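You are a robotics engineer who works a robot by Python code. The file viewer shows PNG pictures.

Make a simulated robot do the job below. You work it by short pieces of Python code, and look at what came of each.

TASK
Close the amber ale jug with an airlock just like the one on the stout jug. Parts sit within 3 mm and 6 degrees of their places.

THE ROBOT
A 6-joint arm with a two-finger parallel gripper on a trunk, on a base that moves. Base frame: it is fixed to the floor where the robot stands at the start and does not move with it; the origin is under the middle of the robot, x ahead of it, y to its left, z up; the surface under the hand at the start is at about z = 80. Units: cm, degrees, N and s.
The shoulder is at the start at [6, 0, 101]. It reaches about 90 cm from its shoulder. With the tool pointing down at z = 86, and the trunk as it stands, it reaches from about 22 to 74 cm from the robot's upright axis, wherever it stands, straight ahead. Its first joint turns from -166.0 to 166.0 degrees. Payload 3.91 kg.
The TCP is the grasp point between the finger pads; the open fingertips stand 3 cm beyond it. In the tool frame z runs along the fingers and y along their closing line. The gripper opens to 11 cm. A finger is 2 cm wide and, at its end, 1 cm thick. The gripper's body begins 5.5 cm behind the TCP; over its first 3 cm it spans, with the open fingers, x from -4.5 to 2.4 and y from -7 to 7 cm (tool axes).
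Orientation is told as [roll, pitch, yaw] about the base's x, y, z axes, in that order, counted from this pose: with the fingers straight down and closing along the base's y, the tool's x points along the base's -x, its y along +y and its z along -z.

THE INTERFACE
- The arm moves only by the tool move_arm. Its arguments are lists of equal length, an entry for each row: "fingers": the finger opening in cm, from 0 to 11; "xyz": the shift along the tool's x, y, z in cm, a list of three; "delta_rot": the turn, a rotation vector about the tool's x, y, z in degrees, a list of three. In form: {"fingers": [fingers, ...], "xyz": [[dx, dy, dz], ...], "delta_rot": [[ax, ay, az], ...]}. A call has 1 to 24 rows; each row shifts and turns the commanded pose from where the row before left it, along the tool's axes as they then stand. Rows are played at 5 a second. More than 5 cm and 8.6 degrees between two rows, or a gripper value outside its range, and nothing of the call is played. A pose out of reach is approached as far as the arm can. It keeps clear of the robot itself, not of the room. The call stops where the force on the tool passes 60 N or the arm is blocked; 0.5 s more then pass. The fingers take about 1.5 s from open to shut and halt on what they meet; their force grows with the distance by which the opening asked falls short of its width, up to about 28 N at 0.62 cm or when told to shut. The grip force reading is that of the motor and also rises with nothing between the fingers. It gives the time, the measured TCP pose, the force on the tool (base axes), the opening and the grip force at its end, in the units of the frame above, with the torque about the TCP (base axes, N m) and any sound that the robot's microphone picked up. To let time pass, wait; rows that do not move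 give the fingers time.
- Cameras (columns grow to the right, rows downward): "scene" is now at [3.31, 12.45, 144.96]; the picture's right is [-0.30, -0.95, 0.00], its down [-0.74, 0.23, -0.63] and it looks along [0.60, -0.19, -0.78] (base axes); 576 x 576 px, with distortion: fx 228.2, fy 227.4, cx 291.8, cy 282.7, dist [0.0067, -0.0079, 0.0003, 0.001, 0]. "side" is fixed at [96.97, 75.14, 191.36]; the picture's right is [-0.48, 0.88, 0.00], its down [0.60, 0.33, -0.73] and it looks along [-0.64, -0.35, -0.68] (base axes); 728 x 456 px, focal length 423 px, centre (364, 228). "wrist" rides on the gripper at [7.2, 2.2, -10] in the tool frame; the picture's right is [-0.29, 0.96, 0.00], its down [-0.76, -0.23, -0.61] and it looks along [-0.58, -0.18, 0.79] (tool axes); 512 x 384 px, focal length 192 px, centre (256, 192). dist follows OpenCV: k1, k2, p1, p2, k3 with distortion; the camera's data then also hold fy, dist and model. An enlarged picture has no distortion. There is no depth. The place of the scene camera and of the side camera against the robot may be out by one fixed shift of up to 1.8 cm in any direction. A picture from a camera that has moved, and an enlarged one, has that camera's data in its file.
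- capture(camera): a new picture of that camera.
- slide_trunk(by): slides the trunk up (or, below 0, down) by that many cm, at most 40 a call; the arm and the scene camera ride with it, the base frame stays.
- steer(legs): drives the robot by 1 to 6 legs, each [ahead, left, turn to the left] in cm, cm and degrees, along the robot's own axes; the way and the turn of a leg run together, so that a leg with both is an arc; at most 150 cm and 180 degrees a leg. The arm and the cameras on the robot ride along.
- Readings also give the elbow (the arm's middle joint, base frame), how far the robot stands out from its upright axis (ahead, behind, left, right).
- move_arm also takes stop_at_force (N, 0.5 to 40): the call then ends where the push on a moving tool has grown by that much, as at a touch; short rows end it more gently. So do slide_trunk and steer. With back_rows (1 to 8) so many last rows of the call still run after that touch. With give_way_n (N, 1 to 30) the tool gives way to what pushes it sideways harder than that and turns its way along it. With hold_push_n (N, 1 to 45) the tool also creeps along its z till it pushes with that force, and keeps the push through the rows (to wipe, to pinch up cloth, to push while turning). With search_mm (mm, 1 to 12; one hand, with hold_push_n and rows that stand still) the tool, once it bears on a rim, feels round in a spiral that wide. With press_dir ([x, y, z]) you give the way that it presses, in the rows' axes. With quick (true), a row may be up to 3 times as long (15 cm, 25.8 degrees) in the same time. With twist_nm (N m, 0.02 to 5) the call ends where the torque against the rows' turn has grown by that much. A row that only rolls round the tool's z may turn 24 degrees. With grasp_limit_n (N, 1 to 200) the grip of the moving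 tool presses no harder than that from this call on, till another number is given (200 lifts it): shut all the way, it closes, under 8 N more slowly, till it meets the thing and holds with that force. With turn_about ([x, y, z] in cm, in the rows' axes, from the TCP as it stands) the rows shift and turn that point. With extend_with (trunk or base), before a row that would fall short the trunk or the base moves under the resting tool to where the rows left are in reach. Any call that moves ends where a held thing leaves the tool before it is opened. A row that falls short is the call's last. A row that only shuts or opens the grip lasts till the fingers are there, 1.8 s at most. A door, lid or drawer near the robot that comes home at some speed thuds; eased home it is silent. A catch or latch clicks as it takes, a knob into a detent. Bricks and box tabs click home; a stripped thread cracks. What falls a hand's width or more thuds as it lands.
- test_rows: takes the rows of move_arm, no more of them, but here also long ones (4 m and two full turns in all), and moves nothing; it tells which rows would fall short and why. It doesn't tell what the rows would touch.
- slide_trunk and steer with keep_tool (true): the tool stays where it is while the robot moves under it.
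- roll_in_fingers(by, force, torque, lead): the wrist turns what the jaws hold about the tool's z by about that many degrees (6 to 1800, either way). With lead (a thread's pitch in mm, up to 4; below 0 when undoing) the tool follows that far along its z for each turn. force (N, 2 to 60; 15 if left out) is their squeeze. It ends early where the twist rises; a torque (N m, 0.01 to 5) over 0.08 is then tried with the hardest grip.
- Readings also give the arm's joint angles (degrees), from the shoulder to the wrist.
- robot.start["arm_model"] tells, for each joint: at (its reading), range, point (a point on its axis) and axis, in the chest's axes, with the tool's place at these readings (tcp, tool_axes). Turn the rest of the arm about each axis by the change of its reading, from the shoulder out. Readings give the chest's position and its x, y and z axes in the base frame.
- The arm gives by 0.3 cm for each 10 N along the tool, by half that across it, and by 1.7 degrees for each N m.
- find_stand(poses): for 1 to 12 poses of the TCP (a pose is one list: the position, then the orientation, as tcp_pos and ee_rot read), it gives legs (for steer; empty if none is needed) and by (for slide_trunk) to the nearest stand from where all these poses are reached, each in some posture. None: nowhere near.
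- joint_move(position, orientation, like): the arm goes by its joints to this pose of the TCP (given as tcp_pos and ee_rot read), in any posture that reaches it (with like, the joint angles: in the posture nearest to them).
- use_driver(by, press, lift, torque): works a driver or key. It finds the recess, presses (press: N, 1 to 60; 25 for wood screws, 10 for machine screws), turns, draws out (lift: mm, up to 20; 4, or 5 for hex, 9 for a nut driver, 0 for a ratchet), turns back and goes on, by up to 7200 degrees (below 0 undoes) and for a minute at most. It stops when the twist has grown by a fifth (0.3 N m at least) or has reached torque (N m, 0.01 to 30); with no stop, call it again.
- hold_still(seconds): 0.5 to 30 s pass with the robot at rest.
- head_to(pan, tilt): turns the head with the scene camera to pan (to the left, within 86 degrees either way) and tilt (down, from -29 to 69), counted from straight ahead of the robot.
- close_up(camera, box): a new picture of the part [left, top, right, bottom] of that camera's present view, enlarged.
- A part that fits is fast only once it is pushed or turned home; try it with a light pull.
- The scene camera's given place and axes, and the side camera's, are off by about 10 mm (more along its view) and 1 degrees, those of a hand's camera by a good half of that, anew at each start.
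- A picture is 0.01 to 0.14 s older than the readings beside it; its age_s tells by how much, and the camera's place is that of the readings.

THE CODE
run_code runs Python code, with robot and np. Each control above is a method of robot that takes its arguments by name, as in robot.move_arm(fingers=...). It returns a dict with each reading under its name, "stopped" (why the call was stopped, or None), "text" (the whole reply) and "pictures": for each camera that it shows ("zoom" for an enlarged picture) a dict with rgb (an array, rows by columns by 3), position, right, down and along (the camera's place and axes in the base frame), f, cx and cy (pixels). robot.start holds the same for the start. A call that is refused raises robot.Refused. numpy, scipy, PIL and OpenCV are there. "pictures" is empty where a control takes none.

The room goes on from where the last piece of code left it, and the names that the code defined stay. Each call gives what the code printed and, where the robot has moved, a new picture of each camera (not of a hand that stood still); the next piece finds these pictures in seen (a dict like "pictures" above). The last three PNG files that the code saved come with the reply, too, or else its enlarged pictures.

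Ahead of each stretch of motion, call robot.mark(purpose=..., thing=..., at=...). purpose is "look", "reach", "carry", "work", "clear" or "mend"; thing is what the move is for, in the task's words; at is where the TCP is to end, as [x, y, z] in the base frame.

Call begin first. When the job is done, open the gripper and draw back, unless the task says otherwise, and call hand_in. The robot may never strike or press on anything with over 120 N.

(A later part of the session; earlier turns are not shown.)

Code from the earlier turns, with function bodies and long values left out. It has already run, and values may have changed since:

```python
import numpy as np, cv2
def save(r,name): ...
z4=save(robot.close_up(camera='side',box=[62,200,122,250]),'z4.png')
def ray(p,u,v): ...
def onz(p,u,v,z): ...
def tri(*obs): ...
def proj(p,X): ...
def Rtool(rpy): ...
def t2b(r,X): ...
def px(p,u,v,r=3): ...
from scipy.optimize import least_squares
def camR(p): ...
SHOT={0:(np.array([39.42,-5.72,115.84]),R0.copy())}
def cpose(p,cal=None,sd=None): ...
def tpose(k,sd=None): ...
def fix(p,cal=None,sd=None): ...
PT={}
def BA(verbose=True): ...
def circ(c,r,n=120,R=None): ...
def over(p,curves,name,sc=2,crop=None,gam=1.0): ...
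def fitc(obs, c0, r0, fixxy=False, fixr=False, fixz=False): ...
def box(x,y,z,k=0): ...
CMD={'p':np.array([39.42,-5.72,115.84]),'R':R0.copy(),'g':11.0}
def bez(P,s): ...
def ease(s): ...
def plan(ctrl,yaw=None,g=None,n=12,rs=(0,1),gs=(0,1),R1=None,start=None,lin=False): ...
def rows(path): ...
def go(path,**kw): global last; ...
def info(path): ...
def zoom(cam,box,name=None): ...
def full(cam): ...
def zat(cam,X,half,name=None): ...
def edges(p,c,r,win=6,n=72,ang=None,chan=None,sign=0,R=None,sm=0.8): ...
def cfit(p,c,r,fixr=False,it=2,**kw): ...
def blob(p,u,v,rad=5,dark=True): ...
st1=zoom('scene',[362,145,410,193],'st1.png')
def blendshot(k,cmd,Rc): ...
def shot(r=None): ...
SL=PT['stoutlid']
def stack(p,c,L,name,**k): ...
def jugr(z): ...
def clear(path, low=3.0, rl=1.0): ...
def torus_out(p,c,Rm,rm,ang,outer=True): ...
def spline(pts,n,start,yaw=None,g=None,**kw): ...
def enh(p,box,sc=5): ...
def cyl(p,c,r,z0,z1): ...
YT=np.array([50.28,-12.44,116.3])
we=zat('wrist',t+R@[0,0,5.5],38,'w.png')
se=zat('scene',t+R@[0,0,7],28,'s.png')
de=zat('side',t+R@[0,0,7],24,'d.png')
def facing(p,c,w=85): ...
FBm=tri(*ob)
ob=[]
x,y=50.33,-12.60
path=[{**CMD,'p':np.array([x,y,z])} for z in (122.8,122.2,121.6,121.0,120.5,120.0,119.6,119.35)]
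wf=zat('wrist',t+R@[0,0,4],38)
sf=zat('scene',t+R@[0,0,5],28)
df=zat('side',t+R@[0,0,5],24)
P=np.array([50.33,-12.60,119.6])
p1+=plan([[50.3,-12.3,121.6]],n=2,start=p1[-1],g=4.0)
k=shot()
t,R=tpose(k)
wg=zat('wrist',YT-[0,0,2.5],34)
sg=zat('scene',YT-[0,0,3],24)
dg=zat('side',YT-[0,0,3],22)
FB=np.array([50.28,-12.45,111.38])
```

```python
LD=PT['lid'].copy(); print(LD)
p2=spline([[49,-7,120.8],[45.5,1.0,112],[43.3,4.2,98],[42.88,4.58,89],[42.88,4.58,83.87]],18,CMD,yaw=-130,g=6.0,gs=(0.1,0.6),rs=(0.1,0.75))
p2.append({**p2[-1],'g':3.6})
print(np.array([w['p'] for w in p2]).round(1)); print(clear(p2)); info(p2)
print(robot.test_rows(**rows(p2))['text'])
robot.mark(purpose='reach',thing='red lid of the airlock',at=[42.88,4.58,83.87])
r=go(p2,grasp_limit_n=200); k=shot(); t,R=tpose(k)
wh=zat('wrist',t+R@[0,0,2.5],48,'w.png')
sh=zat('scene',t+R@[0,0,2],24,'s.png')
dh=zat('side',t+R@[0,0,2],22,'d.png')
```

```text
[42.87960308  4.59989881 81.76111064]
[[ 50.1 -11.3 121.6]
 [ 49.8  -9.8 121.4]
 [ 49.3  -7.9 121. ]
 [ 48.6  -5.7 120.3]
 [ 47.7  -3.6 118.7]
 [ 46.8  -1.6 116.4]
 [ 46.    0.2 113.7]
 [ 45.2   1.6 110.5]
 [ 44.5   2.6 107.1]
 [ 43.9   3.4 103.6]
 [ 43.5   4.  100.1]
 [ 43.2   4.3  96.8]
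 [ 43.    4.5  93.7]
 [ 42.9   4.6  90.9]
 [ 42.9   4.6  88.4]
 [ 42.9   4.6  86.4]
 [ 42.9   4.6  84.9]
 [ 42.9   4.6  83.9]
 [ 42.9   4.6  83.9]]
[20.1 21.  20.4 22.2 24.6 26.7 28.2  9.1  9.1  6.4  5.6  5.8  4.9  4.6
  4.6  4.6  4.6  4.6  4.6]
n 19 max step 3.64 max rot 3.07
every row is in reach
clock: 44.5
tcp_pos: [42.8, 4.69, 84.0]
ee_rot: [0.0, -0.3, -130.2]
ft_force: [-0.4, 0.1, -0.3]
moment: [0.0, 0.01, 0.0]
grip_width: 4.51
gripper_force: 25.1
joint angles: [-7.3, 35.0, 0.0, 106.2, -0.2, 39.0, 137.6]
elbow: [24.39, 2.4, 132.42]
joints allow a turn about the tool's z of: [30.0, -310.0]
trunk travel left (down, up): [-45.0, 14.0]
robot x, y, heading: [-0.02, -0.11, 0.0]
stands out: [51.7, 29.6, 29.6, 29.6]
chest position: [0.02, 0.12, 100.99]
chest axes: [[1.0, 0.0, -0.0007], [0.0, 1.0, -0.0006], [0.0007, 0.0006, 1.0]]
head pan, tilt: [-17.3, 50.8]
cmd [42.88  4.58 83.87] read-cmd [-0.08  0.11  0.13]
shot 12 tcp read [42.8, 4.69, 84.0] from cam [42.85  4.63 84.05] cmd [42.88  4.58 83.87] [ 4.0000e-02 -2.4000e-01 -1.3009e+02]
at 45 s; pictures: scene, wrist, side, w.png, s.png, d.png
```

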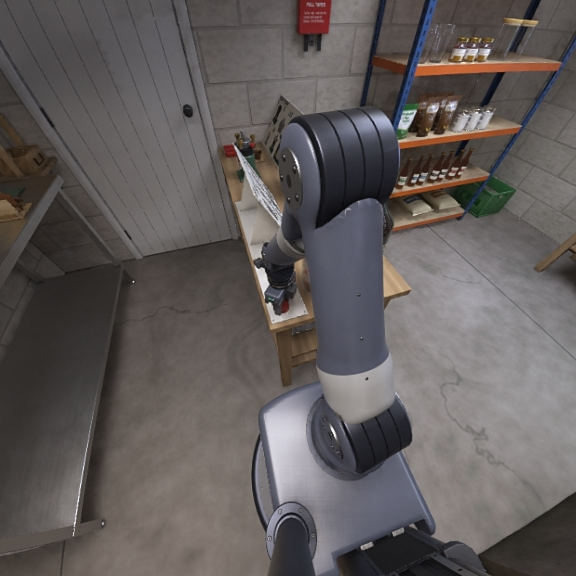

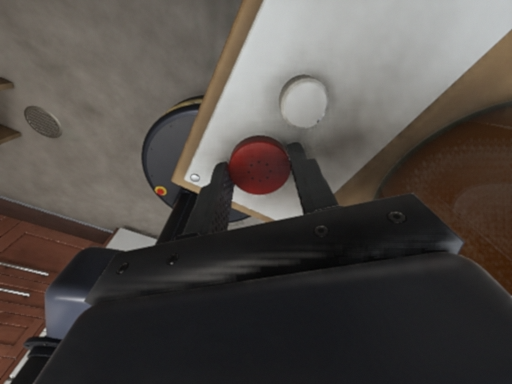

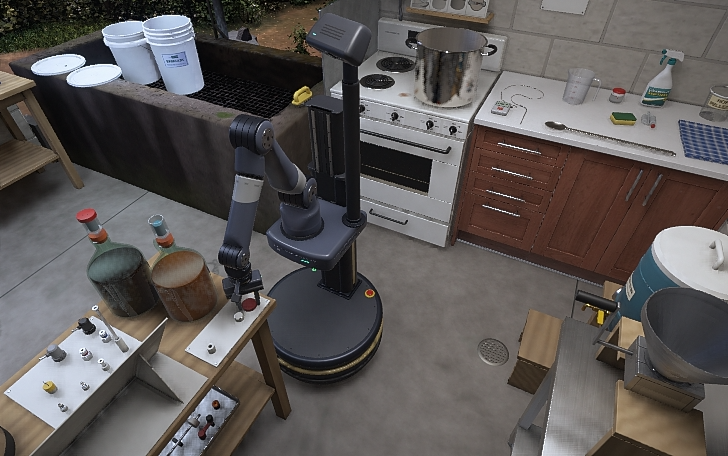

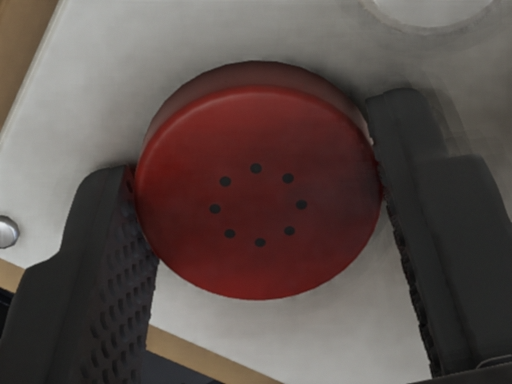

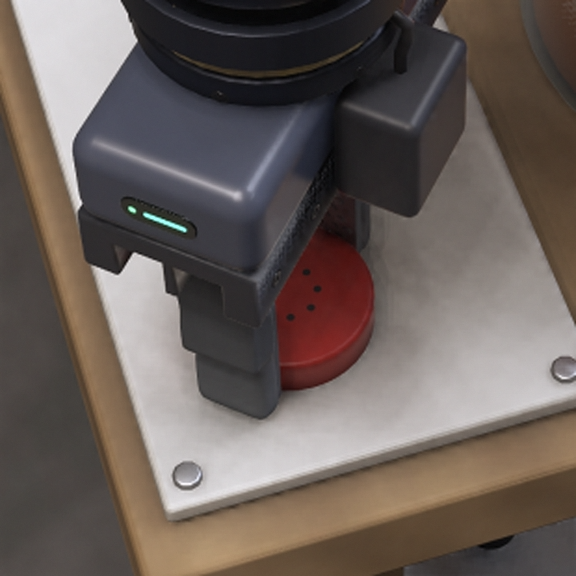

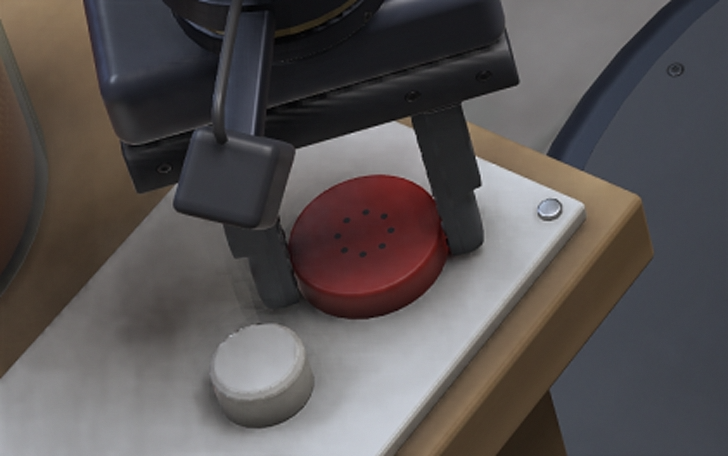

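```python
path=spline([[42.88,4.58,89],[43.3,4.2,100],[45.2,1.0,114.5],[48.4,-7,122.3],[50.35,-12.45,121.2]],19,CMD)
print(np.array([w['p'] for w in path]).round(1)); print(clear(path,3.5,2.3)); info(path)
robot.mark(purpose='carry',thing='red lid onto the clear body',at=[50.35,-12.45,119.0])
r=go(path); k=shot(); t,R=tpose(k)
wi=zat('wrist',t+R@[0,0,4],50,'w.png')
si=zat('scene',t+R@[0,0,5],28,'s.png')
di=zat('side',t+R@[0,0,5],24,'d.png')
```

```text
[[ 42.9   4.6  84.9]
 [ 42.9   4.6  86.4]
 [ 42.9   4.6  88.3]
 [ 42.9   4.6  90.6]
 [ 43.    4.5  93.3]
 [ 43.1   4.4  96.3]
 [ 43.3   4.2  99.6]
 [ 43.5   3.9 103. ]
 [ 43.9   3.3 106.6]
 [ 44.4   2.5 110.1]
 [ 45.    1.4 113.4]
 [ 45.7  -0.  116.5]
 [ 46.4  -1.9 119.1]
 [ 47.3  -4.  121.1]
 [ 48.1  -6.3 122.2]
 [ 48.9  -8.4 122.2]
 [ 49.6 -10.2 122. ]
 [ 50.  -11.6 121.6]
 [ 50.4 -12.4 121.2]]
[ 4.6  4.6  4.6  4.6  4.9  6.8  6.7  7.1  9.8 10.5 28.9 27.3 25.3 23.1
 20.9 21.2 20.4 21.4 22.2]
n 19 max step 3.62 max rot 0.0
clock: 48.8
tcp_pos: [50.22, -12.51, 121.37]
ee_rot: [-0.1, -0.2, -130.2]
ft_force: [-0.4, 0.5, 0.4]
moment: [0.02, 0.0, 0.02]
grip_width: 4.51
gripper_force: 25.0
joint angles: [15.7, 25.4, 0.0, 48.1, -0.2, 106.6, 114.4]
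elbow: [18.11, -3.49, 135.42]
joints allow a turn about the tool's z of: [50.0, -280.0]
trunk travel left (down, up): [-45.0, 14.0]
robot x, y, heading: [-0.02, -0.11, 0.0]
stands out: [59.2, 29.6, 29.6, 29.6]
chest position: [0.02, 0.08, 100.99]
chest axes: [[1.0, 0.0, -0.0007], [0.0, 1.0, -0.0002], [0.0007, 0.0002, 1.0]]
head pan, tilt: [-17.3, 50.8]
cmd [ 50.35 -12.45 121.2 ] read-cmd [-0.13 -0.06  0.17]
shot 13 tcp read [50.22, -12.51, 121.37] from cam [ 50.29 -12.42 121.24] cmd [ 50.35 -12.45 121.2 ] [-1.700e-01 -8.000e-02 -1.301e+02]
at 49 s; pictures: scene, wrist, side, w.png, s.png, d.png
```

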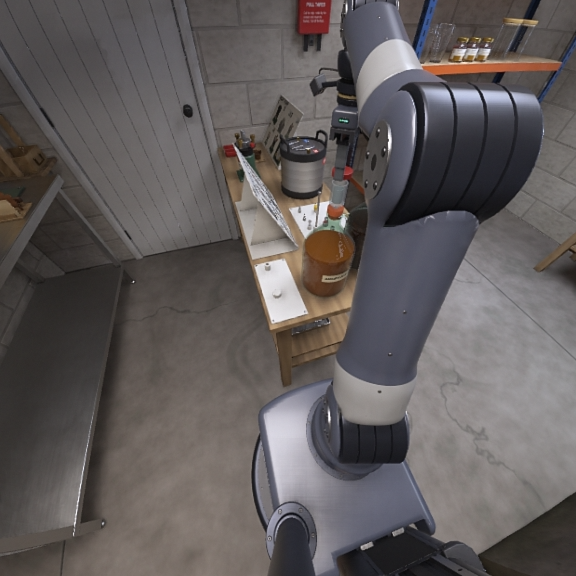

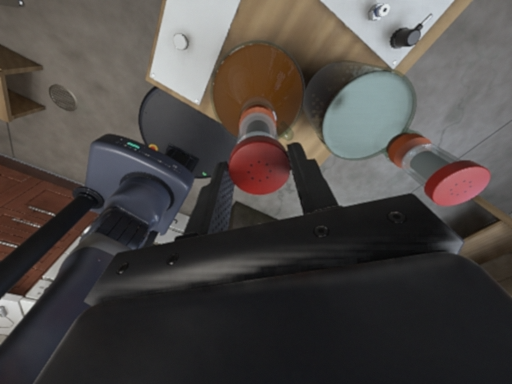

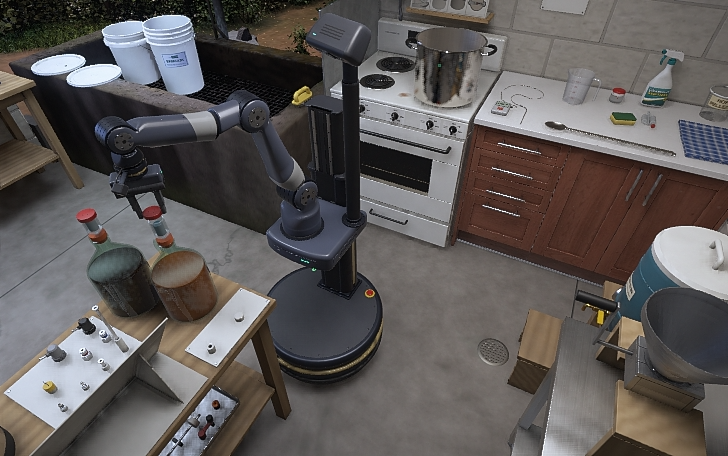

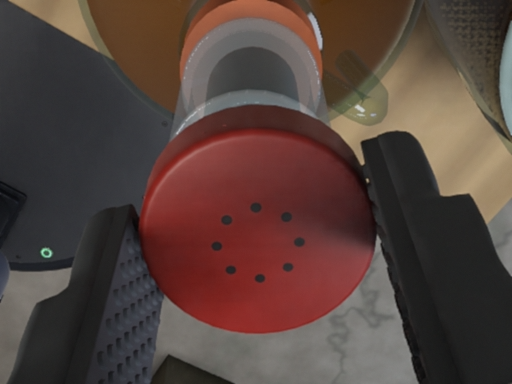

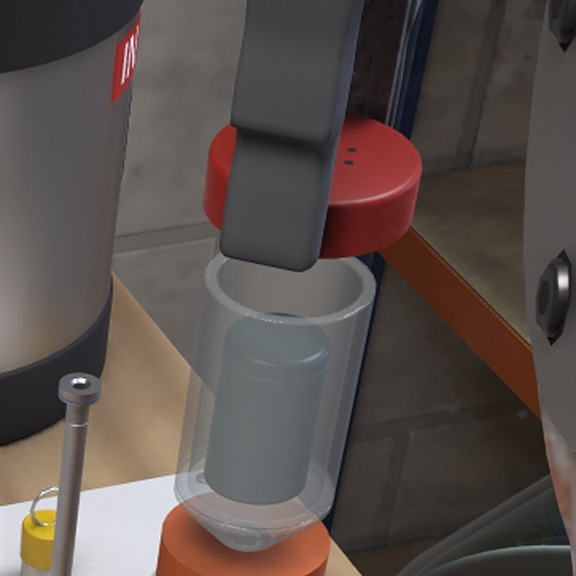

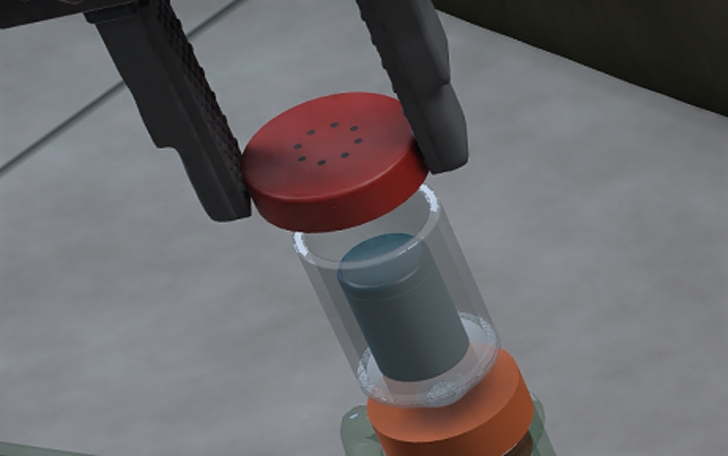

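```python
t,R=tpose(13); print(t)
LT=t+R@[0,0,2.2]
def holes(p,uv,z,rad):
    h=np.array([blob(p,u,v,rad) for u,v in uv]); X=np.array([onz(fix(p),u,v,z) for u,v in h]); c=X.mean(0)
    return c,np.linalg.norm(X-c,axis=1).mean()
cw,rw=holes(wi,[(256,207),(286,216),(299,242),(288,267),(259,278),(231,269),(217,246),(226,219)],LT[2],8)
cd,rd=holes(di,[(334,125),(353,128),(357,141),(345,155),(321,162),(302,159),(297,146),(311,132)],LT[2],6)
print(cw,rw,cd,rd)
ob=[(fix(wi),*proj(fix(wi),cw)),(fix(di),*proj(fix(di),cd))]
print('holes',tri(*ob))
LB=LT-[0,0,1.22]; ob=[]
for p,ang in ((wi,facing(wi,LB,50)),(di,facing(di,LB,65)),(si,np.r_[np.linspace(65,95,10),np.linspace(170,235,25)])):
    c,r_,e,E=cfit(p,LB,2.3,win=8,ang=ang,fixr=True); print('lid bottom',p['cam'],c.round(3),round(e,4)); ob.append((fix(p),*proj(fix(p),c)))
LBm=tri(*ob); print(LBm)
for p,nm in ((wi,'o1.png'),(si,'o2.png'),(di,'o3.png')):
    over(p,[circ([50.28,-12.45,116.32],1.93,240),circ(LBm[0],2.3,240),circ(LBm[0]+[0,0,1.1],2.3,240),circ([50.28,-12.45,111.05],1.93,240),circ([50.28,-12.45,109.75],2.085,240)],nm)
```

```text
[ 50.30201966 -12.45799262 121.25181022]
[ 50.18381118 -12.54394001 119.05181132] 0.8024602887967259 [ 50.14881843 -12.79008161 119.05181132] 0.798246897496274
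holes (array([ 50.33, -12.45, 119.33]), [0.0, 0.0])
lid bottom wrist [ 50.2   -12.531 117.832] 0.0036
lid bottom side [ 50.153 -12.785 117.832] 0.0061
lid bottom scene [ 50.58  -12.732 117.832] 0.0102
(array([ 50.27, -12.53, 118.01]), [0.05, 0.03, 0.03])
at 49 s; pictures: o1.png, o2.png, o3.png
```

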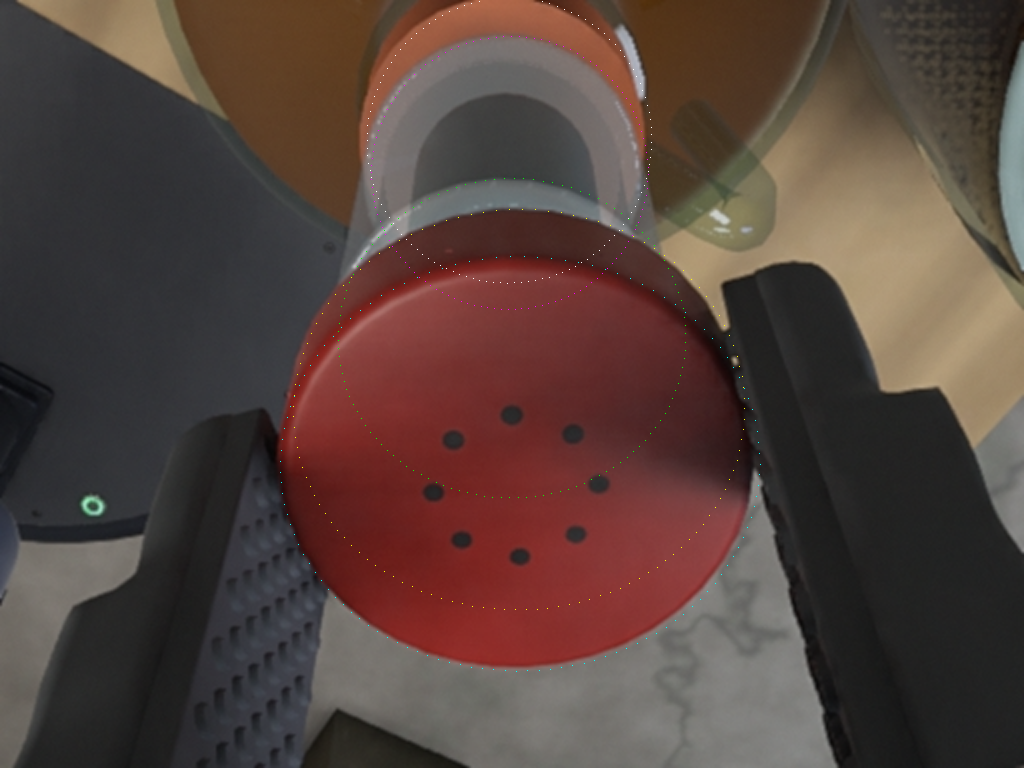

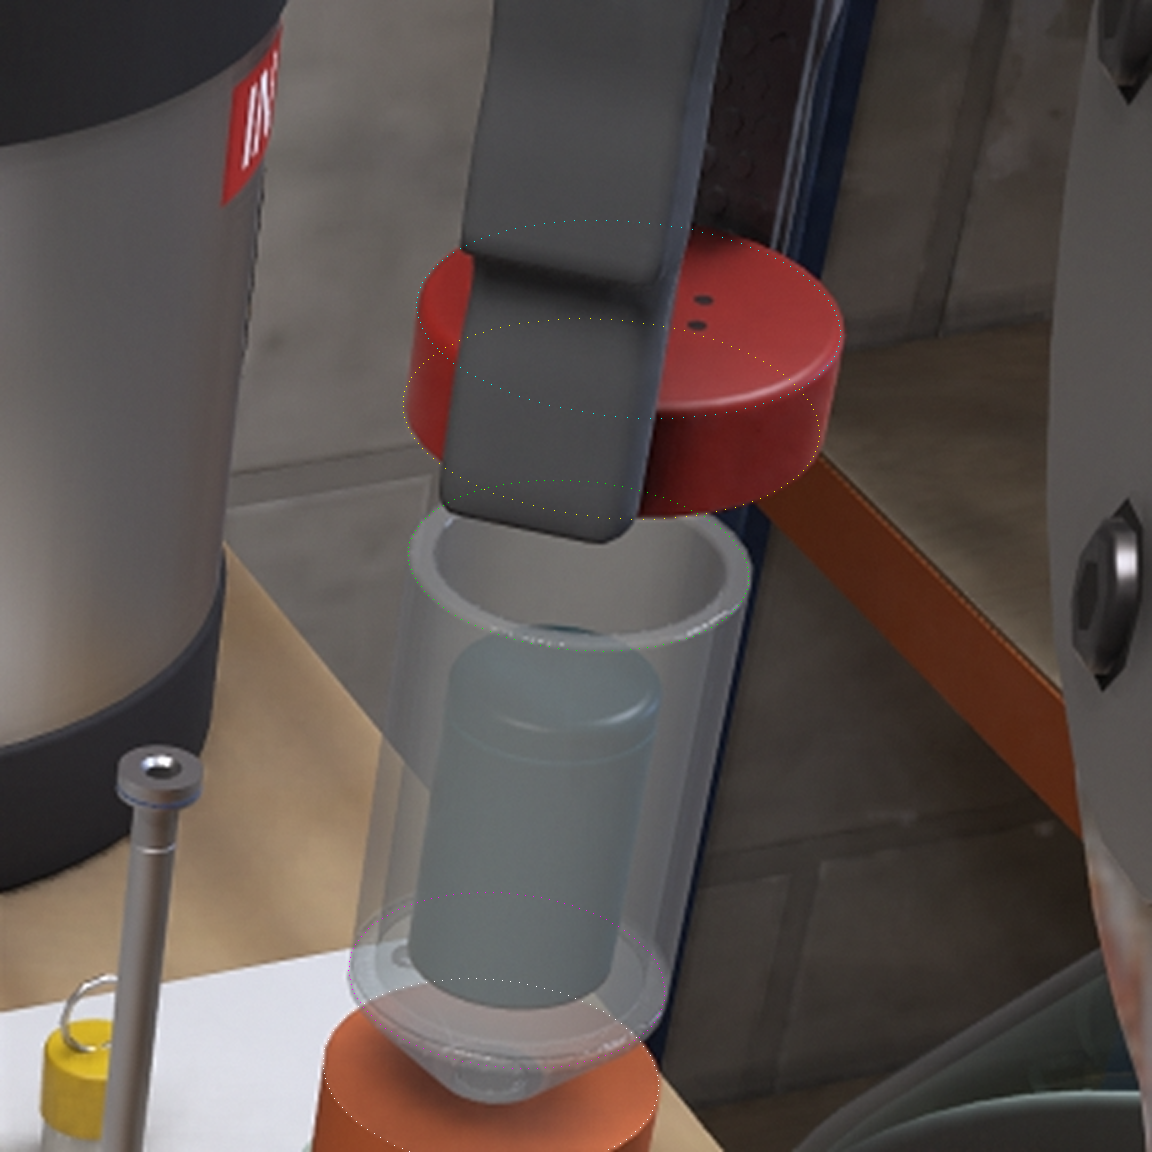

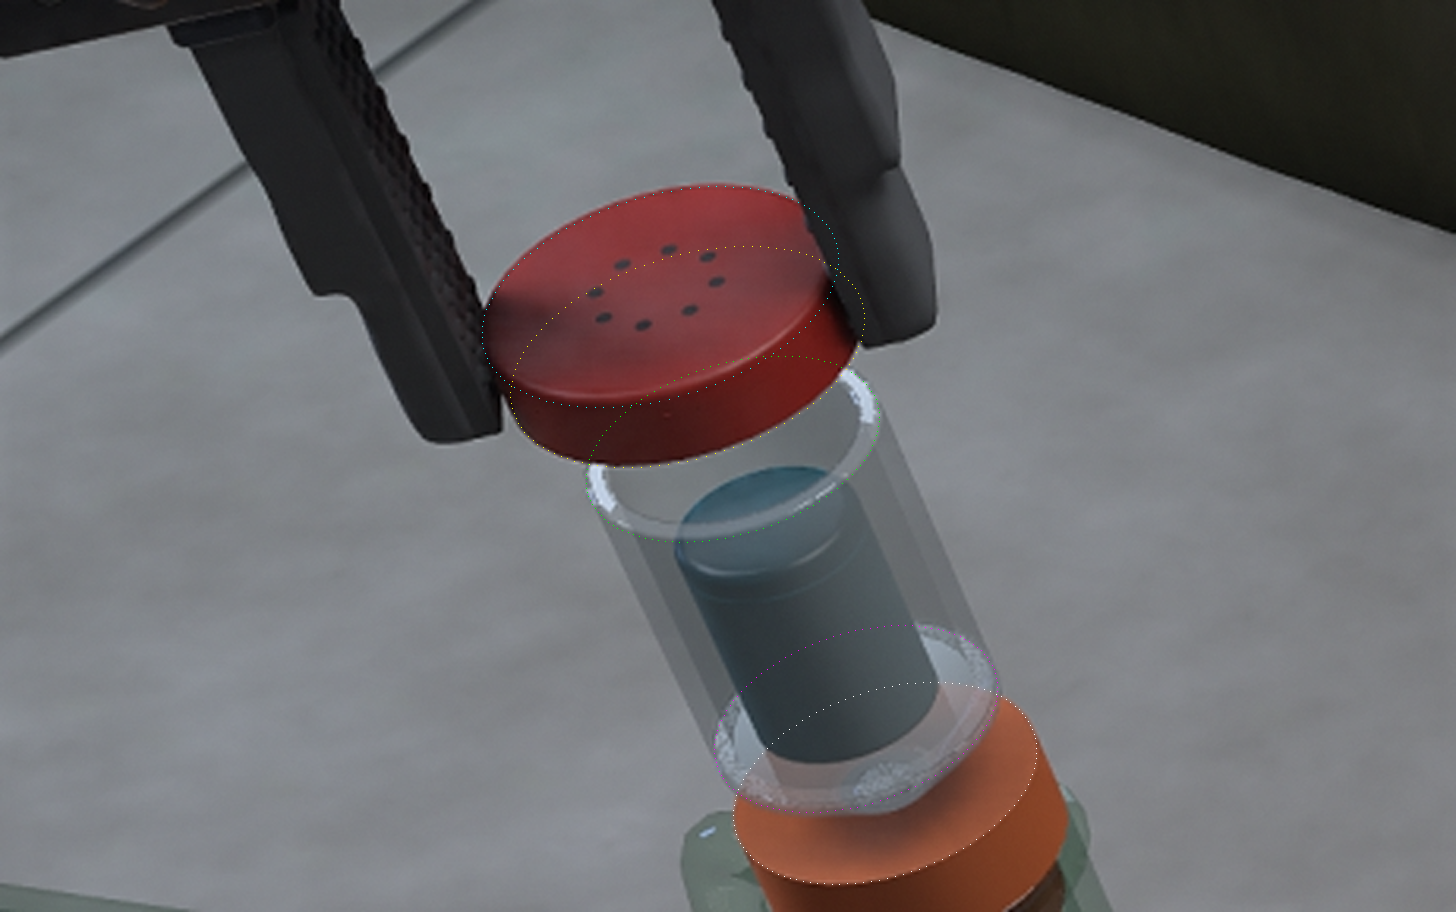

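```python
x,y=50.35,-12.40
path=[{**CMD,'p':np.array([x,y,z])} for z in (120.7,120.2,119.8,119.45,119.15,118.9,118.7,118.5,118.3)]
robot.mark(purpose='carry',thing='red lid onto the clear body',at=[x,y,118.8])
r=go(path,stop_at_force=14); k=shot(); t,R=tpose(k)
wj=zat('wrist',t+R@[0,0,4],50,'w.png')
sj=zat('scene',t+R@[0,0,5],28,'s.png')
dj=zat('side',t+R@[0,0,5],24,'d.png')
```

```text
clock: 50.8
tcp_pos: [50.22, -12.39, 118.87]
ee_rot: [0.1, -0.2, -130.2]
ft_force: [-0.6, 1.9, 11.1]
moment: [0.06, 0.02, -0.01]
grip_width: 4.51
gripper_force: 24.8
joint angles: [15.6, 24.6, 0.0, 53.4, -0.1, 101.9, 114.5]
elbow: [18.06, -3.36, 135.42]
joints allow a turn about the tool's z of: [50.0, -280.0]
trunk travel left (down, up): [-45.0, 14.0]
robot x, y, heading: [-0.02, -0.11, 0.0]
stands out: [59.1, 29.6, 29.6, 29.6]
chest position: [-0.03, 0.1, 101.02]
chest axes: [[1.0, 0.0001, -0.0002], [-0.0001, 1.0, -0.0004], [0.0002, 0.0004, 1.0]]
head pan, tilt: [-17.3, 50.8]
cmd [ 50.35 -12.4  118.3 ] read-cmd [-0.13  0.01  0.57]
shot 14 tcp read [50.22, -12.39, 118.87] from cam [ 50.39 -12.39 118.75] cmd [ 50.35 -12.4  118.3 ] [ 7.0000e-02 -4.0000e-02 -1.3011e+02]
at 51 s; pictures: scene, wrist, side, w.png, s.png, d.png
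```

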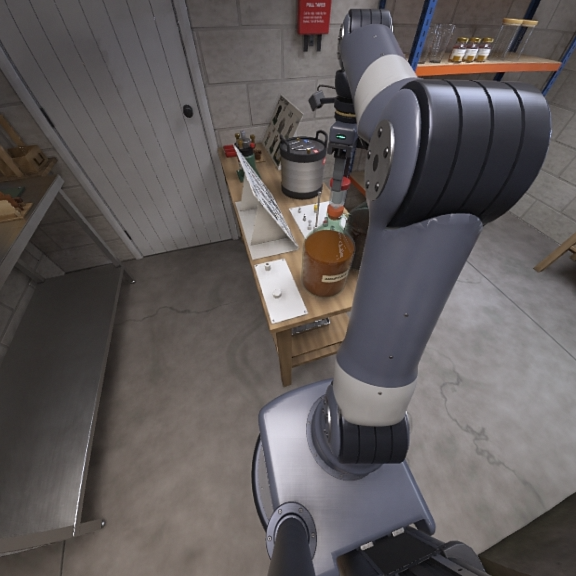

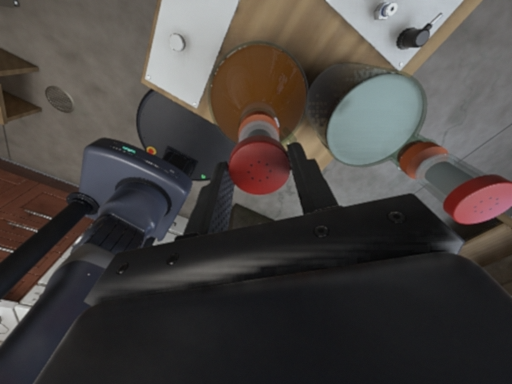

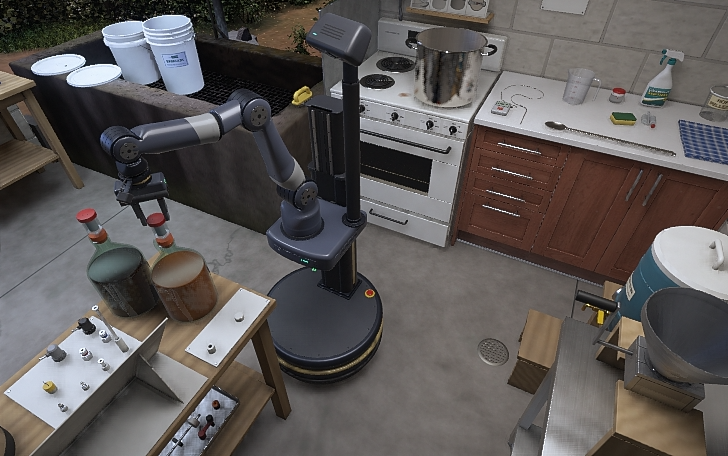

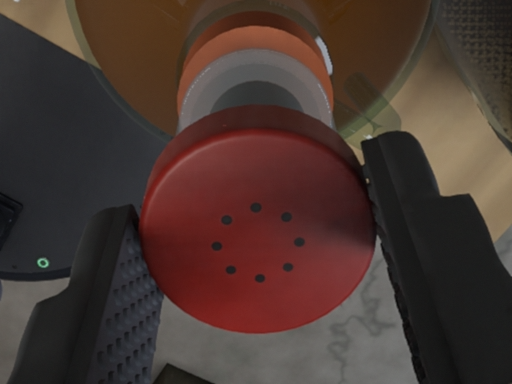

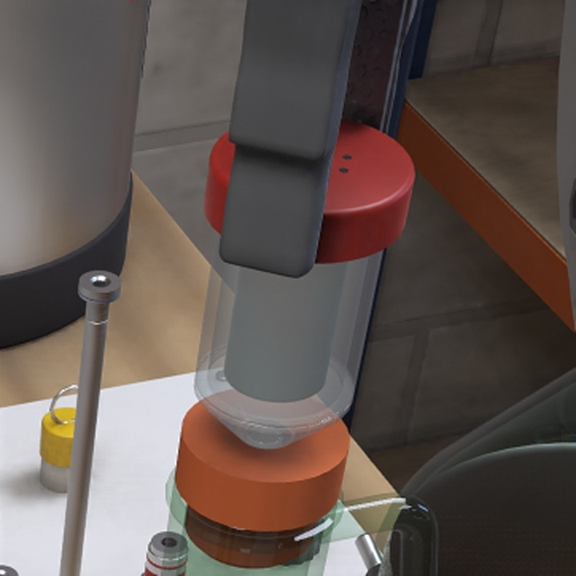

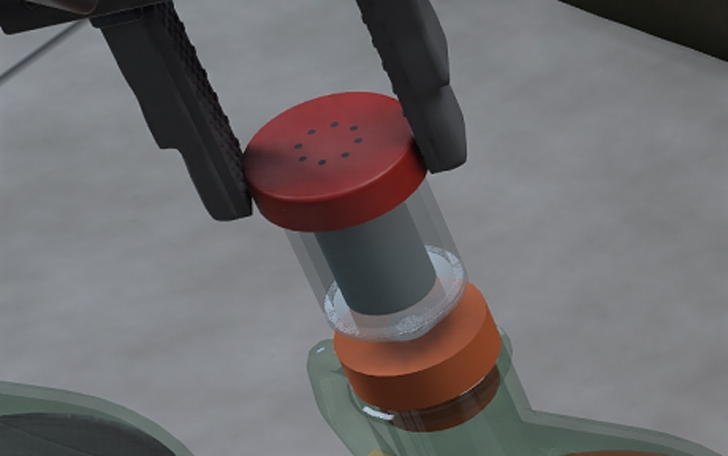

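```python
SHOT[14]=(np.array([50.32,-12.39,118.8]),SHOT[14][1])
def heights(p,axis,z0,items,angs=None):
    out={}
    for nm,dz,rr in items:
        c=np.array([*axis[:2],z0+dz]); ang=(angs or {}).get(nm,facing(p,c,55))
        for w in (7,4):
            E=edges(p,c,rr,win=w,ang=ang); q=fix(p)
            s=least_squares(lambda z:[np.linalg.norm(onz(q,u,v,z[0])[:2]-c[:2])-rr for u,v in E],[c[2]],loss='cauchy',f_scale=0.02); c[2]=s.x[0]
        out[nm]=round(float(c[2]),3)
    return out
items=[('lidbot',5.86,2.3),('floatbot',1.63,1.22),('bungtop',0,2.085),('headbot',-1.42,2.085)]
AX=np.array([50.28,-12.45])
print('amber side ',heights(dj,AX,109.75,items))
print('stout side ',heights(z4,SL,109.68,items))
print('amber scene',heights(sj,AX,109.75,items,{'lidbot':np.linspace(170,225,25)}))
print('stout scene',heights(st1,SL,109.68,items))
cd,rd=holes(dj,[(334,124),(353,128),(357,140),(345,154),(321,162),(302,159),(297,146),(311,132)],116.85,6); print(cd)
```

```text
amber side  {'lidbot': 115.613, 'floatbot': 111.358, 'bungtop': 109.765, 'headbot': 108.324}
stout side  {'lidbot': 115.542, 'floatbot': 111.311, 'bungtop': 109.677, 'headbot': 108.267}
amber scene {'lidbot': 115.565, 'floatbot': 111.393, 'bungtop': 109.756, 'headbot': 108.351}
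stout scene {'lidbot': 115.546, 'floatbot': 111.324, 'bungtop': 109.693, 'headbot': 108.29}
[ 50.26727663 -12.40510124 116.85      ]
at 51 s; pictures: none, as the robot has not moved
```

```python
path=[{**CMD,'p':np.array([50.35,-12.42,z])} for z in (118.15,118.0,117.85,117.8)]
robot.mark(purpose='work',thing='press the red lid home',at=[50.35,-12.42,118.75])
r=go(path,stop_at_force=13)
dk=zat('side',[50.28,-12.45,113.8],24,'d.png')
print('amber side ',heights(dk,AX,109.75,items))
```

```text
clock: 51.8
tcp_pos: [50.2, -12.39, 118.87]
ee_rot: [0.4, 0.0, -130.2]
ft_force: [2.6, 1.0, 21.1]
moment: [-0.01, -0.01, 0.0]
grip_width: 4.51
gripper_force: 24.5
joint angles: [15.6, 24.4, 0.0, 53.7, -0.1, 101.5, 114.5]
elbow: [18.01, -3.35, 135.46]
joints allow a turn about the tool's z of: [50.0, -280.0]
trunk travel left (down, up): [-45.0, 14.0]
robot x, y, heading: [-0.02, -0.11, 0.0]
stands out: [59.0, 29.6, 29.6, 29.6]
chest position: [-0.09, 0.05, 100.95]
chest axes: [[1.0, 0.0, 0.0001], [0.0, 1.0, -0.0005], [-0.0001, 0.0005, 1.0]]
head pan, tilt: [-17.3, 50.8]
heard: snap
cmd [ 50.35 -12.42 117.8 ] read-cmd [-0.15  0.03  1.07]
amber side  {'lidbot': 115.618, 'floatbot': 111.358, 'bungtop': 109.767, 'headbot': 108.325}
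at 52 s; pictures: scene, wrist, side, d.png
```

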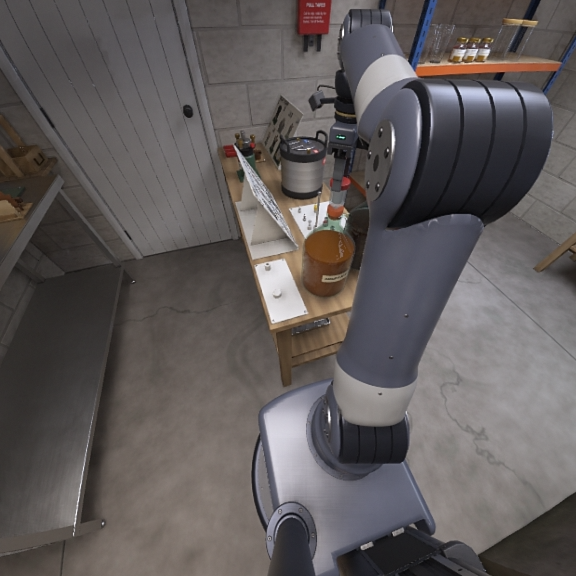

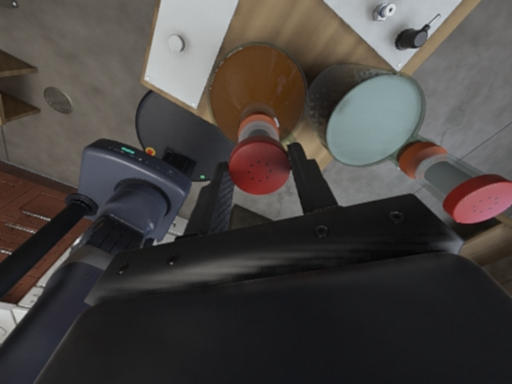

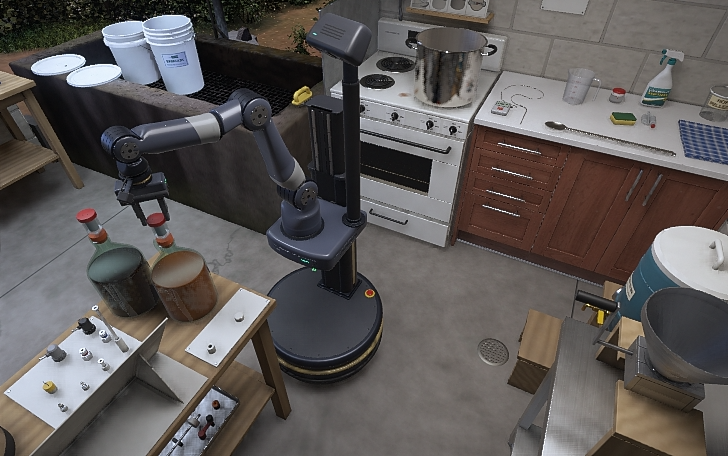

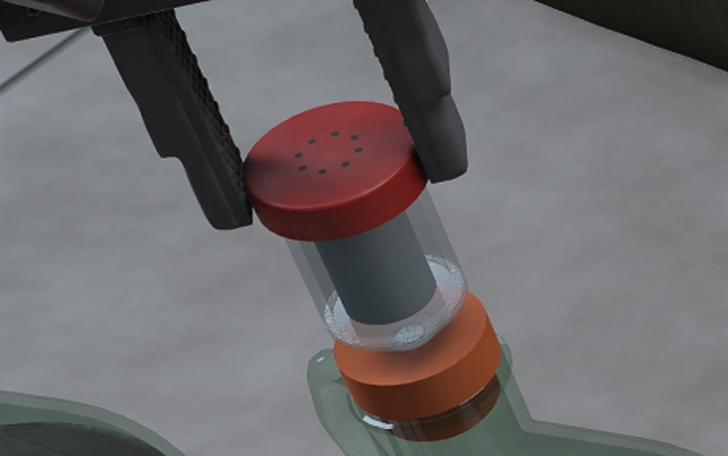

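```python
path=[{**CMD,'p':np.array([50.35,-12.43,z])} for z in (118.3,118.7,118.92,118.92,118.92,118.92)]
robot.mark(purpose='work',thing='try the airlock with a light pull',at=[50.35,-12.43,118.9])
r=go(path)
dk=zat('side',[50.28,-12.45,113.8],24,'d.png')
print('amber side ',heights(dk,AX,109.75,items))
```

```text
clock: 53.1
tcp_pos: [50.3, -12.39, 119.08]
ee_rot: [-0.2, -0.3, -130.3]
ft_force: [-0.1, -0.1, -0.3]
mean force: [0.3, -0.27, -0.74]
moment: [-0.01, -0.02, -0.01]
grip_width: 4.51
gripper_force: 24.9
joint angles: [15.7, 24.6, 0.0, 53.1, -0.2, 102.4, 114.5]
elbow: [17.94, -3.59, 135.04]
joints allow a turn about the tool's z of: [50.0, -280.0]
trunk travel left (down, up): [-45.0, 14.0]
robot x, y, heading: [-0.02, -0.11, 0.0]
stands out: [59.1, 29.6, 29.6, 29.6]
chest position: [-0.01, -0.06, 101.01]
chest axes: [[1.0, 0.0, -0.0007], [0.0, 1.0, -0.0002], [0.0007, 0.0002, 1.0]]
head pan, tilt: [-17.3, 50.8]
heard: pop
cmd [ 50.35 -12.43 118.92] read-cmd [-0.05  0.04  0.16]
amber side  {'lidbot': 115.841, 'floatbot': 111.559, 'bungtop': 109.972, 'headbot': 108.332}
at 53 s; pictures: scene, wrist, side, d.png
```

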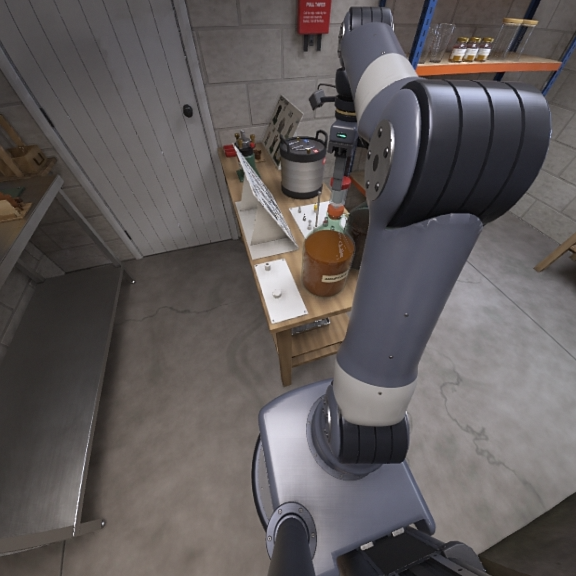

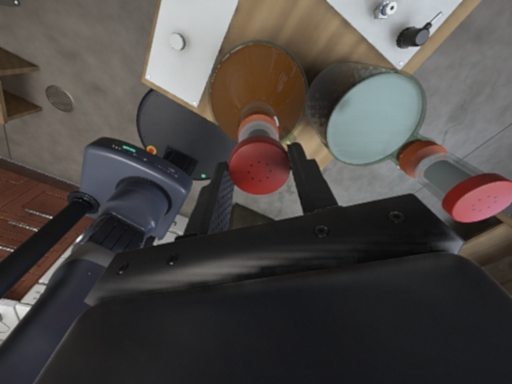

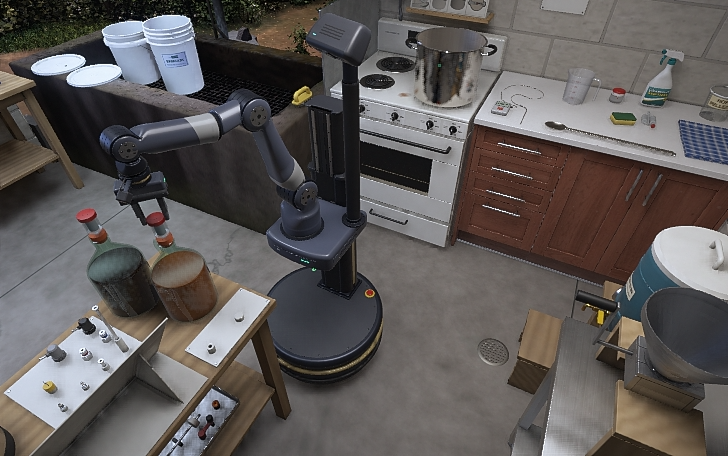

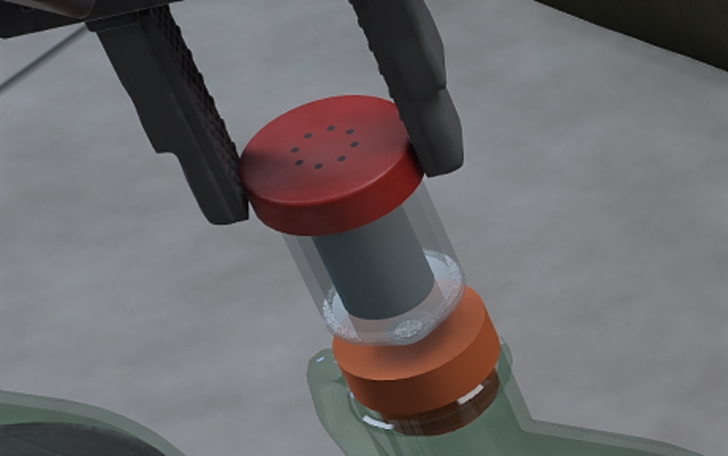

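```python
path=[{**CMD,'p':np.array([50.35,-12.43,z])} for z in (118.7,118.5,118.3,118.1,117.95)]
robot.mark(purpose='mend',thing='press the bung back into the amber ale jug',at=[50.35,-12.43,118.75])
r=go(path,stop_at_force=22)
dk=zat('side',[50.28,-12.45,113.8],24,'d.png')
print('amber side ',heights(dk,AX,109.75,items))
```

```text
clock: 54.3
tcp_pos: [50.16, -12.41, 118.87]
ee_rot: [0.5, -0.2, -130.2]
ft_force: [-0.2, -0.4, 15.4]
moment: [-0.03, 0.0, -0.02]
grip_width: 4.51
gripper_force: 25.3
joint angles: [15.5, 24.5, 0.0, 53.7, -0.3, 101.6, 114.6]
elbow: [17.95, -3.39, 135.57]
joints allow a turn about the tool's z of: [50.0, -280.0]
trunk travel left (down, up): [-45.0, 14.0]
robot x, y, heading: [-0.02, -0.11, 0.0]
stands out: [59.1, 29.6, 29.6, 29.6]
chest position: [-0.05, 0.09, 100.94]
chest axes: [[1.0, 0.0, 0.0001], [0.0, 1.0, -0.0003], [-0.0001, 0.0003, 1.0]]
head pan, tilt: [-17.3, 50.8]
cmd [ 50.35 -12.43 117.95] read-cmd [-0.19  0.02  0.92]
amber side  {'lidbot': 115.618, 'floatbot': 111.346, 'bungtop': 109.758, 'headbot': 108.338}
at 54 s; pictures: scene, wrist, side, d.png
```

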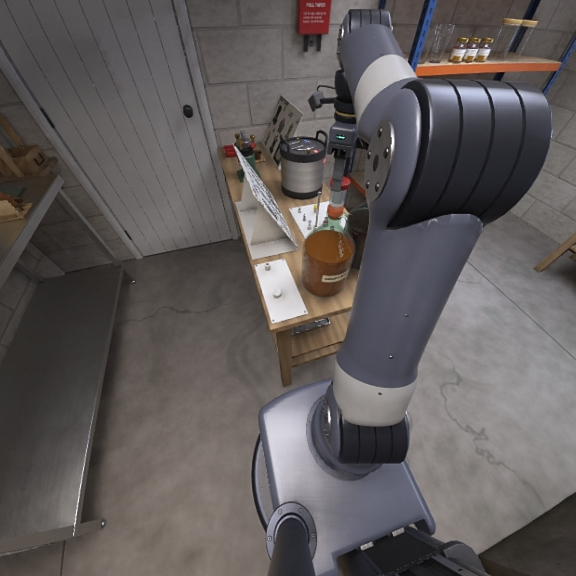

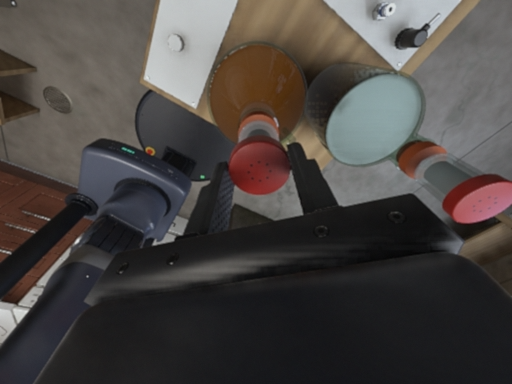

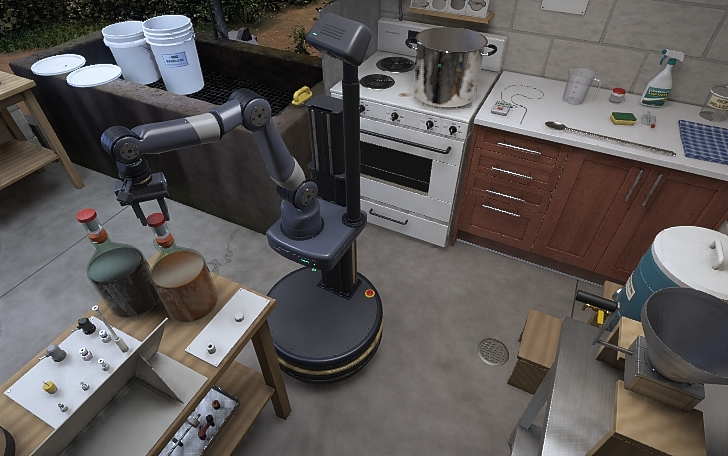

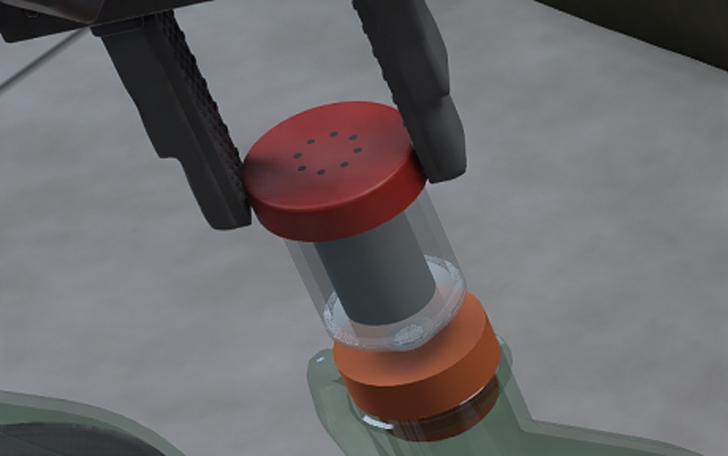

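```python
path=[{**CMD,'p':np.array([50.38,-12.43,z])} for z in (117.8,117.65,117.5,117.5,117.5,117.5)]
robot.mark(purpose='mend',thing='press the bung back into the amber ale jug',at=[50.35,-12.43,118.75])
r=go(path,stop_at_force=15)
dk=zat('side',[50.28,-12.45,113.8],24,'d.png')
print('amber side ',heights(dk,AX,109.75,items))
```

```text
clock: 55.7
tcp_pos: [50.28, -12.37, 118.46]
ee_rot: [0.6, -0.1, -130.2]
ft_force: [1.0, -0.6, 18.9]
mean force: [0.29, -1.11, 19.44]
moment: [-0.02, 0.0, 0.0]
grip_width: 4.51
gripper_force: 24.4
joint angles: [15.5, 24.4, 0.0, 54.4, -0.2, 100.9, 114.6]
elbow: [17.93, -3.34, 135.5]
joints allow a turn about the tool's z of: [50.0, -280.0]
trunk travel left (down, up): [-45.0, 14.0]
robot x, y, heading: [-0.02, -0.11, 0.0]
stands out: [59.1, 29.6, 29.6, 29.6]
chest position: [-0.07, 0.09, 100.92]
chest axes: [[1.0, 0.0, 0.0002], [0.0, 1.0, -0.0003], [-0.0002, 0.0003, 1.0]]
head pan, tilt: [-17.3, 50.8]
cmd [ 50.38 -12.43 117.5 ] read-cmd [-0.1   0.06  0.96]
amber side  {'lidbot': 115.616, 'floatbot': 111.348, 'bungtop': 109.758, 'headbot': 108.338}
at 56 s; pictures: scene, wrist, side, d.png
```

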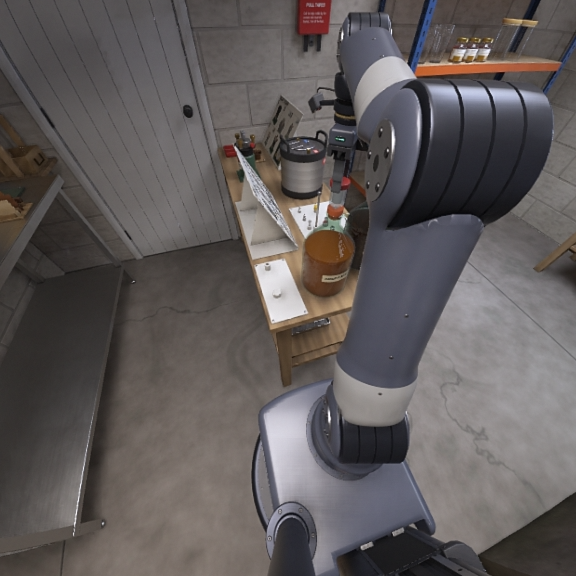

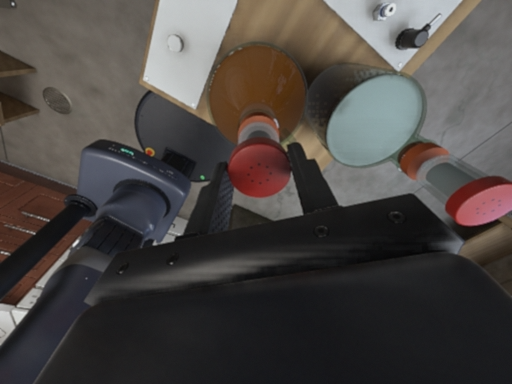

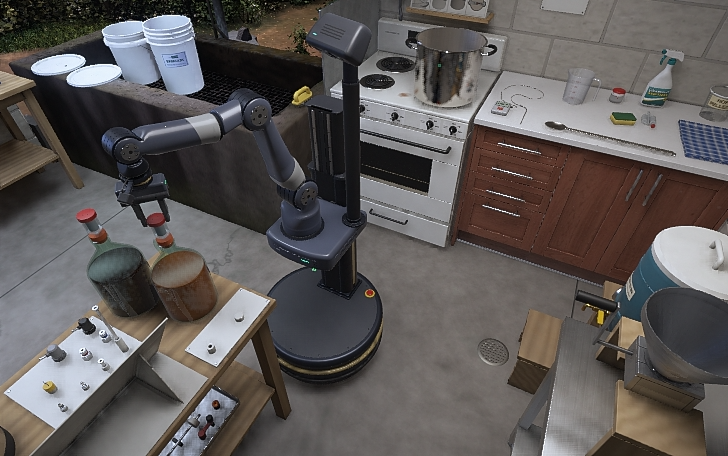

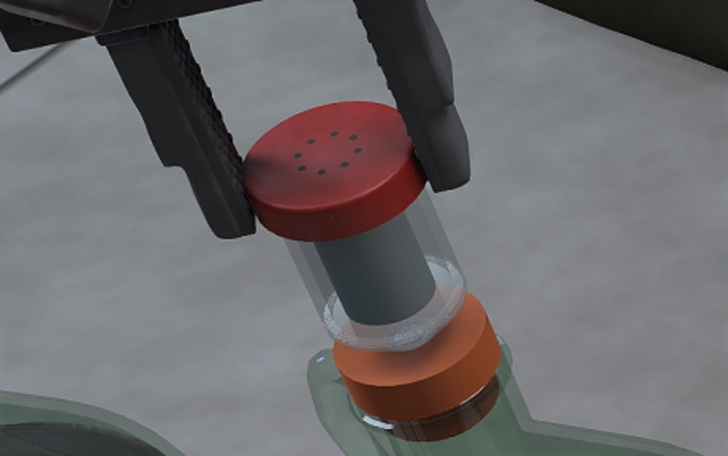

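```python
path=[{**CMD,'p':np.array([50.35,-12.44,z])} for z in (117.9,118.3,118.7,119.2,119.55)]
robot.mark(purpose='mend',thing='seat the bung afresh in the amber ale jug',at=[50.35,-12.44,119.55])
r=go(path)
dk=zat('side',[50.28,-12.45,113.8],24,'d.png')
sk=zat('scene',[50.28,-12.45,113.3],28,'s.png')
print('amber side ',heights(dk,AX,110.95,items))
```

```text
clock: 57.2
tcp_pos: [50.31, -12.4, 119.55]
ee_rot: [-0.1, -0.2, -130.1]
ft_force: [-0.8, 0.4, -0.9]
moment: [-0.02, -0.02, 0.02]
grip_width: 4.51
gripper_force: 24.5
joint angles: [15.7, 24.9, 0.0, 51.7, -0.2, 103.6, 114.5]
elbow: [18.15, -3.55, 135.24]
joints allow a turn about the tool's z of: [50.0, -280.0]
trunk travel left (down, up): [-45.0, 14.0]
robot x, y, heading: [-0.02, -0.11, 0.0]
stands out: [59.2, 29.6, 29.6, 29.6]
chest position: [0.02, 0.02, 101.1]
chest axes: [[1.0, 0.0, -0.0006], [0.0, 1.0, -0.0002], [0.0006, 0.0002, 1.0]]
head pan, tilt: [-17.3, 50.8]
cmd [ 50.35 -12.44 119.55] read-cmd [-0.04  0.04  0.  ]
amber side  {'lidbot': 116.784, 'floatbot': 112.511, 'bungtop': 110.924, 'headbot': 109.524}
at 57 s; pictures: scene, wrist, side, d.png, s.png
```

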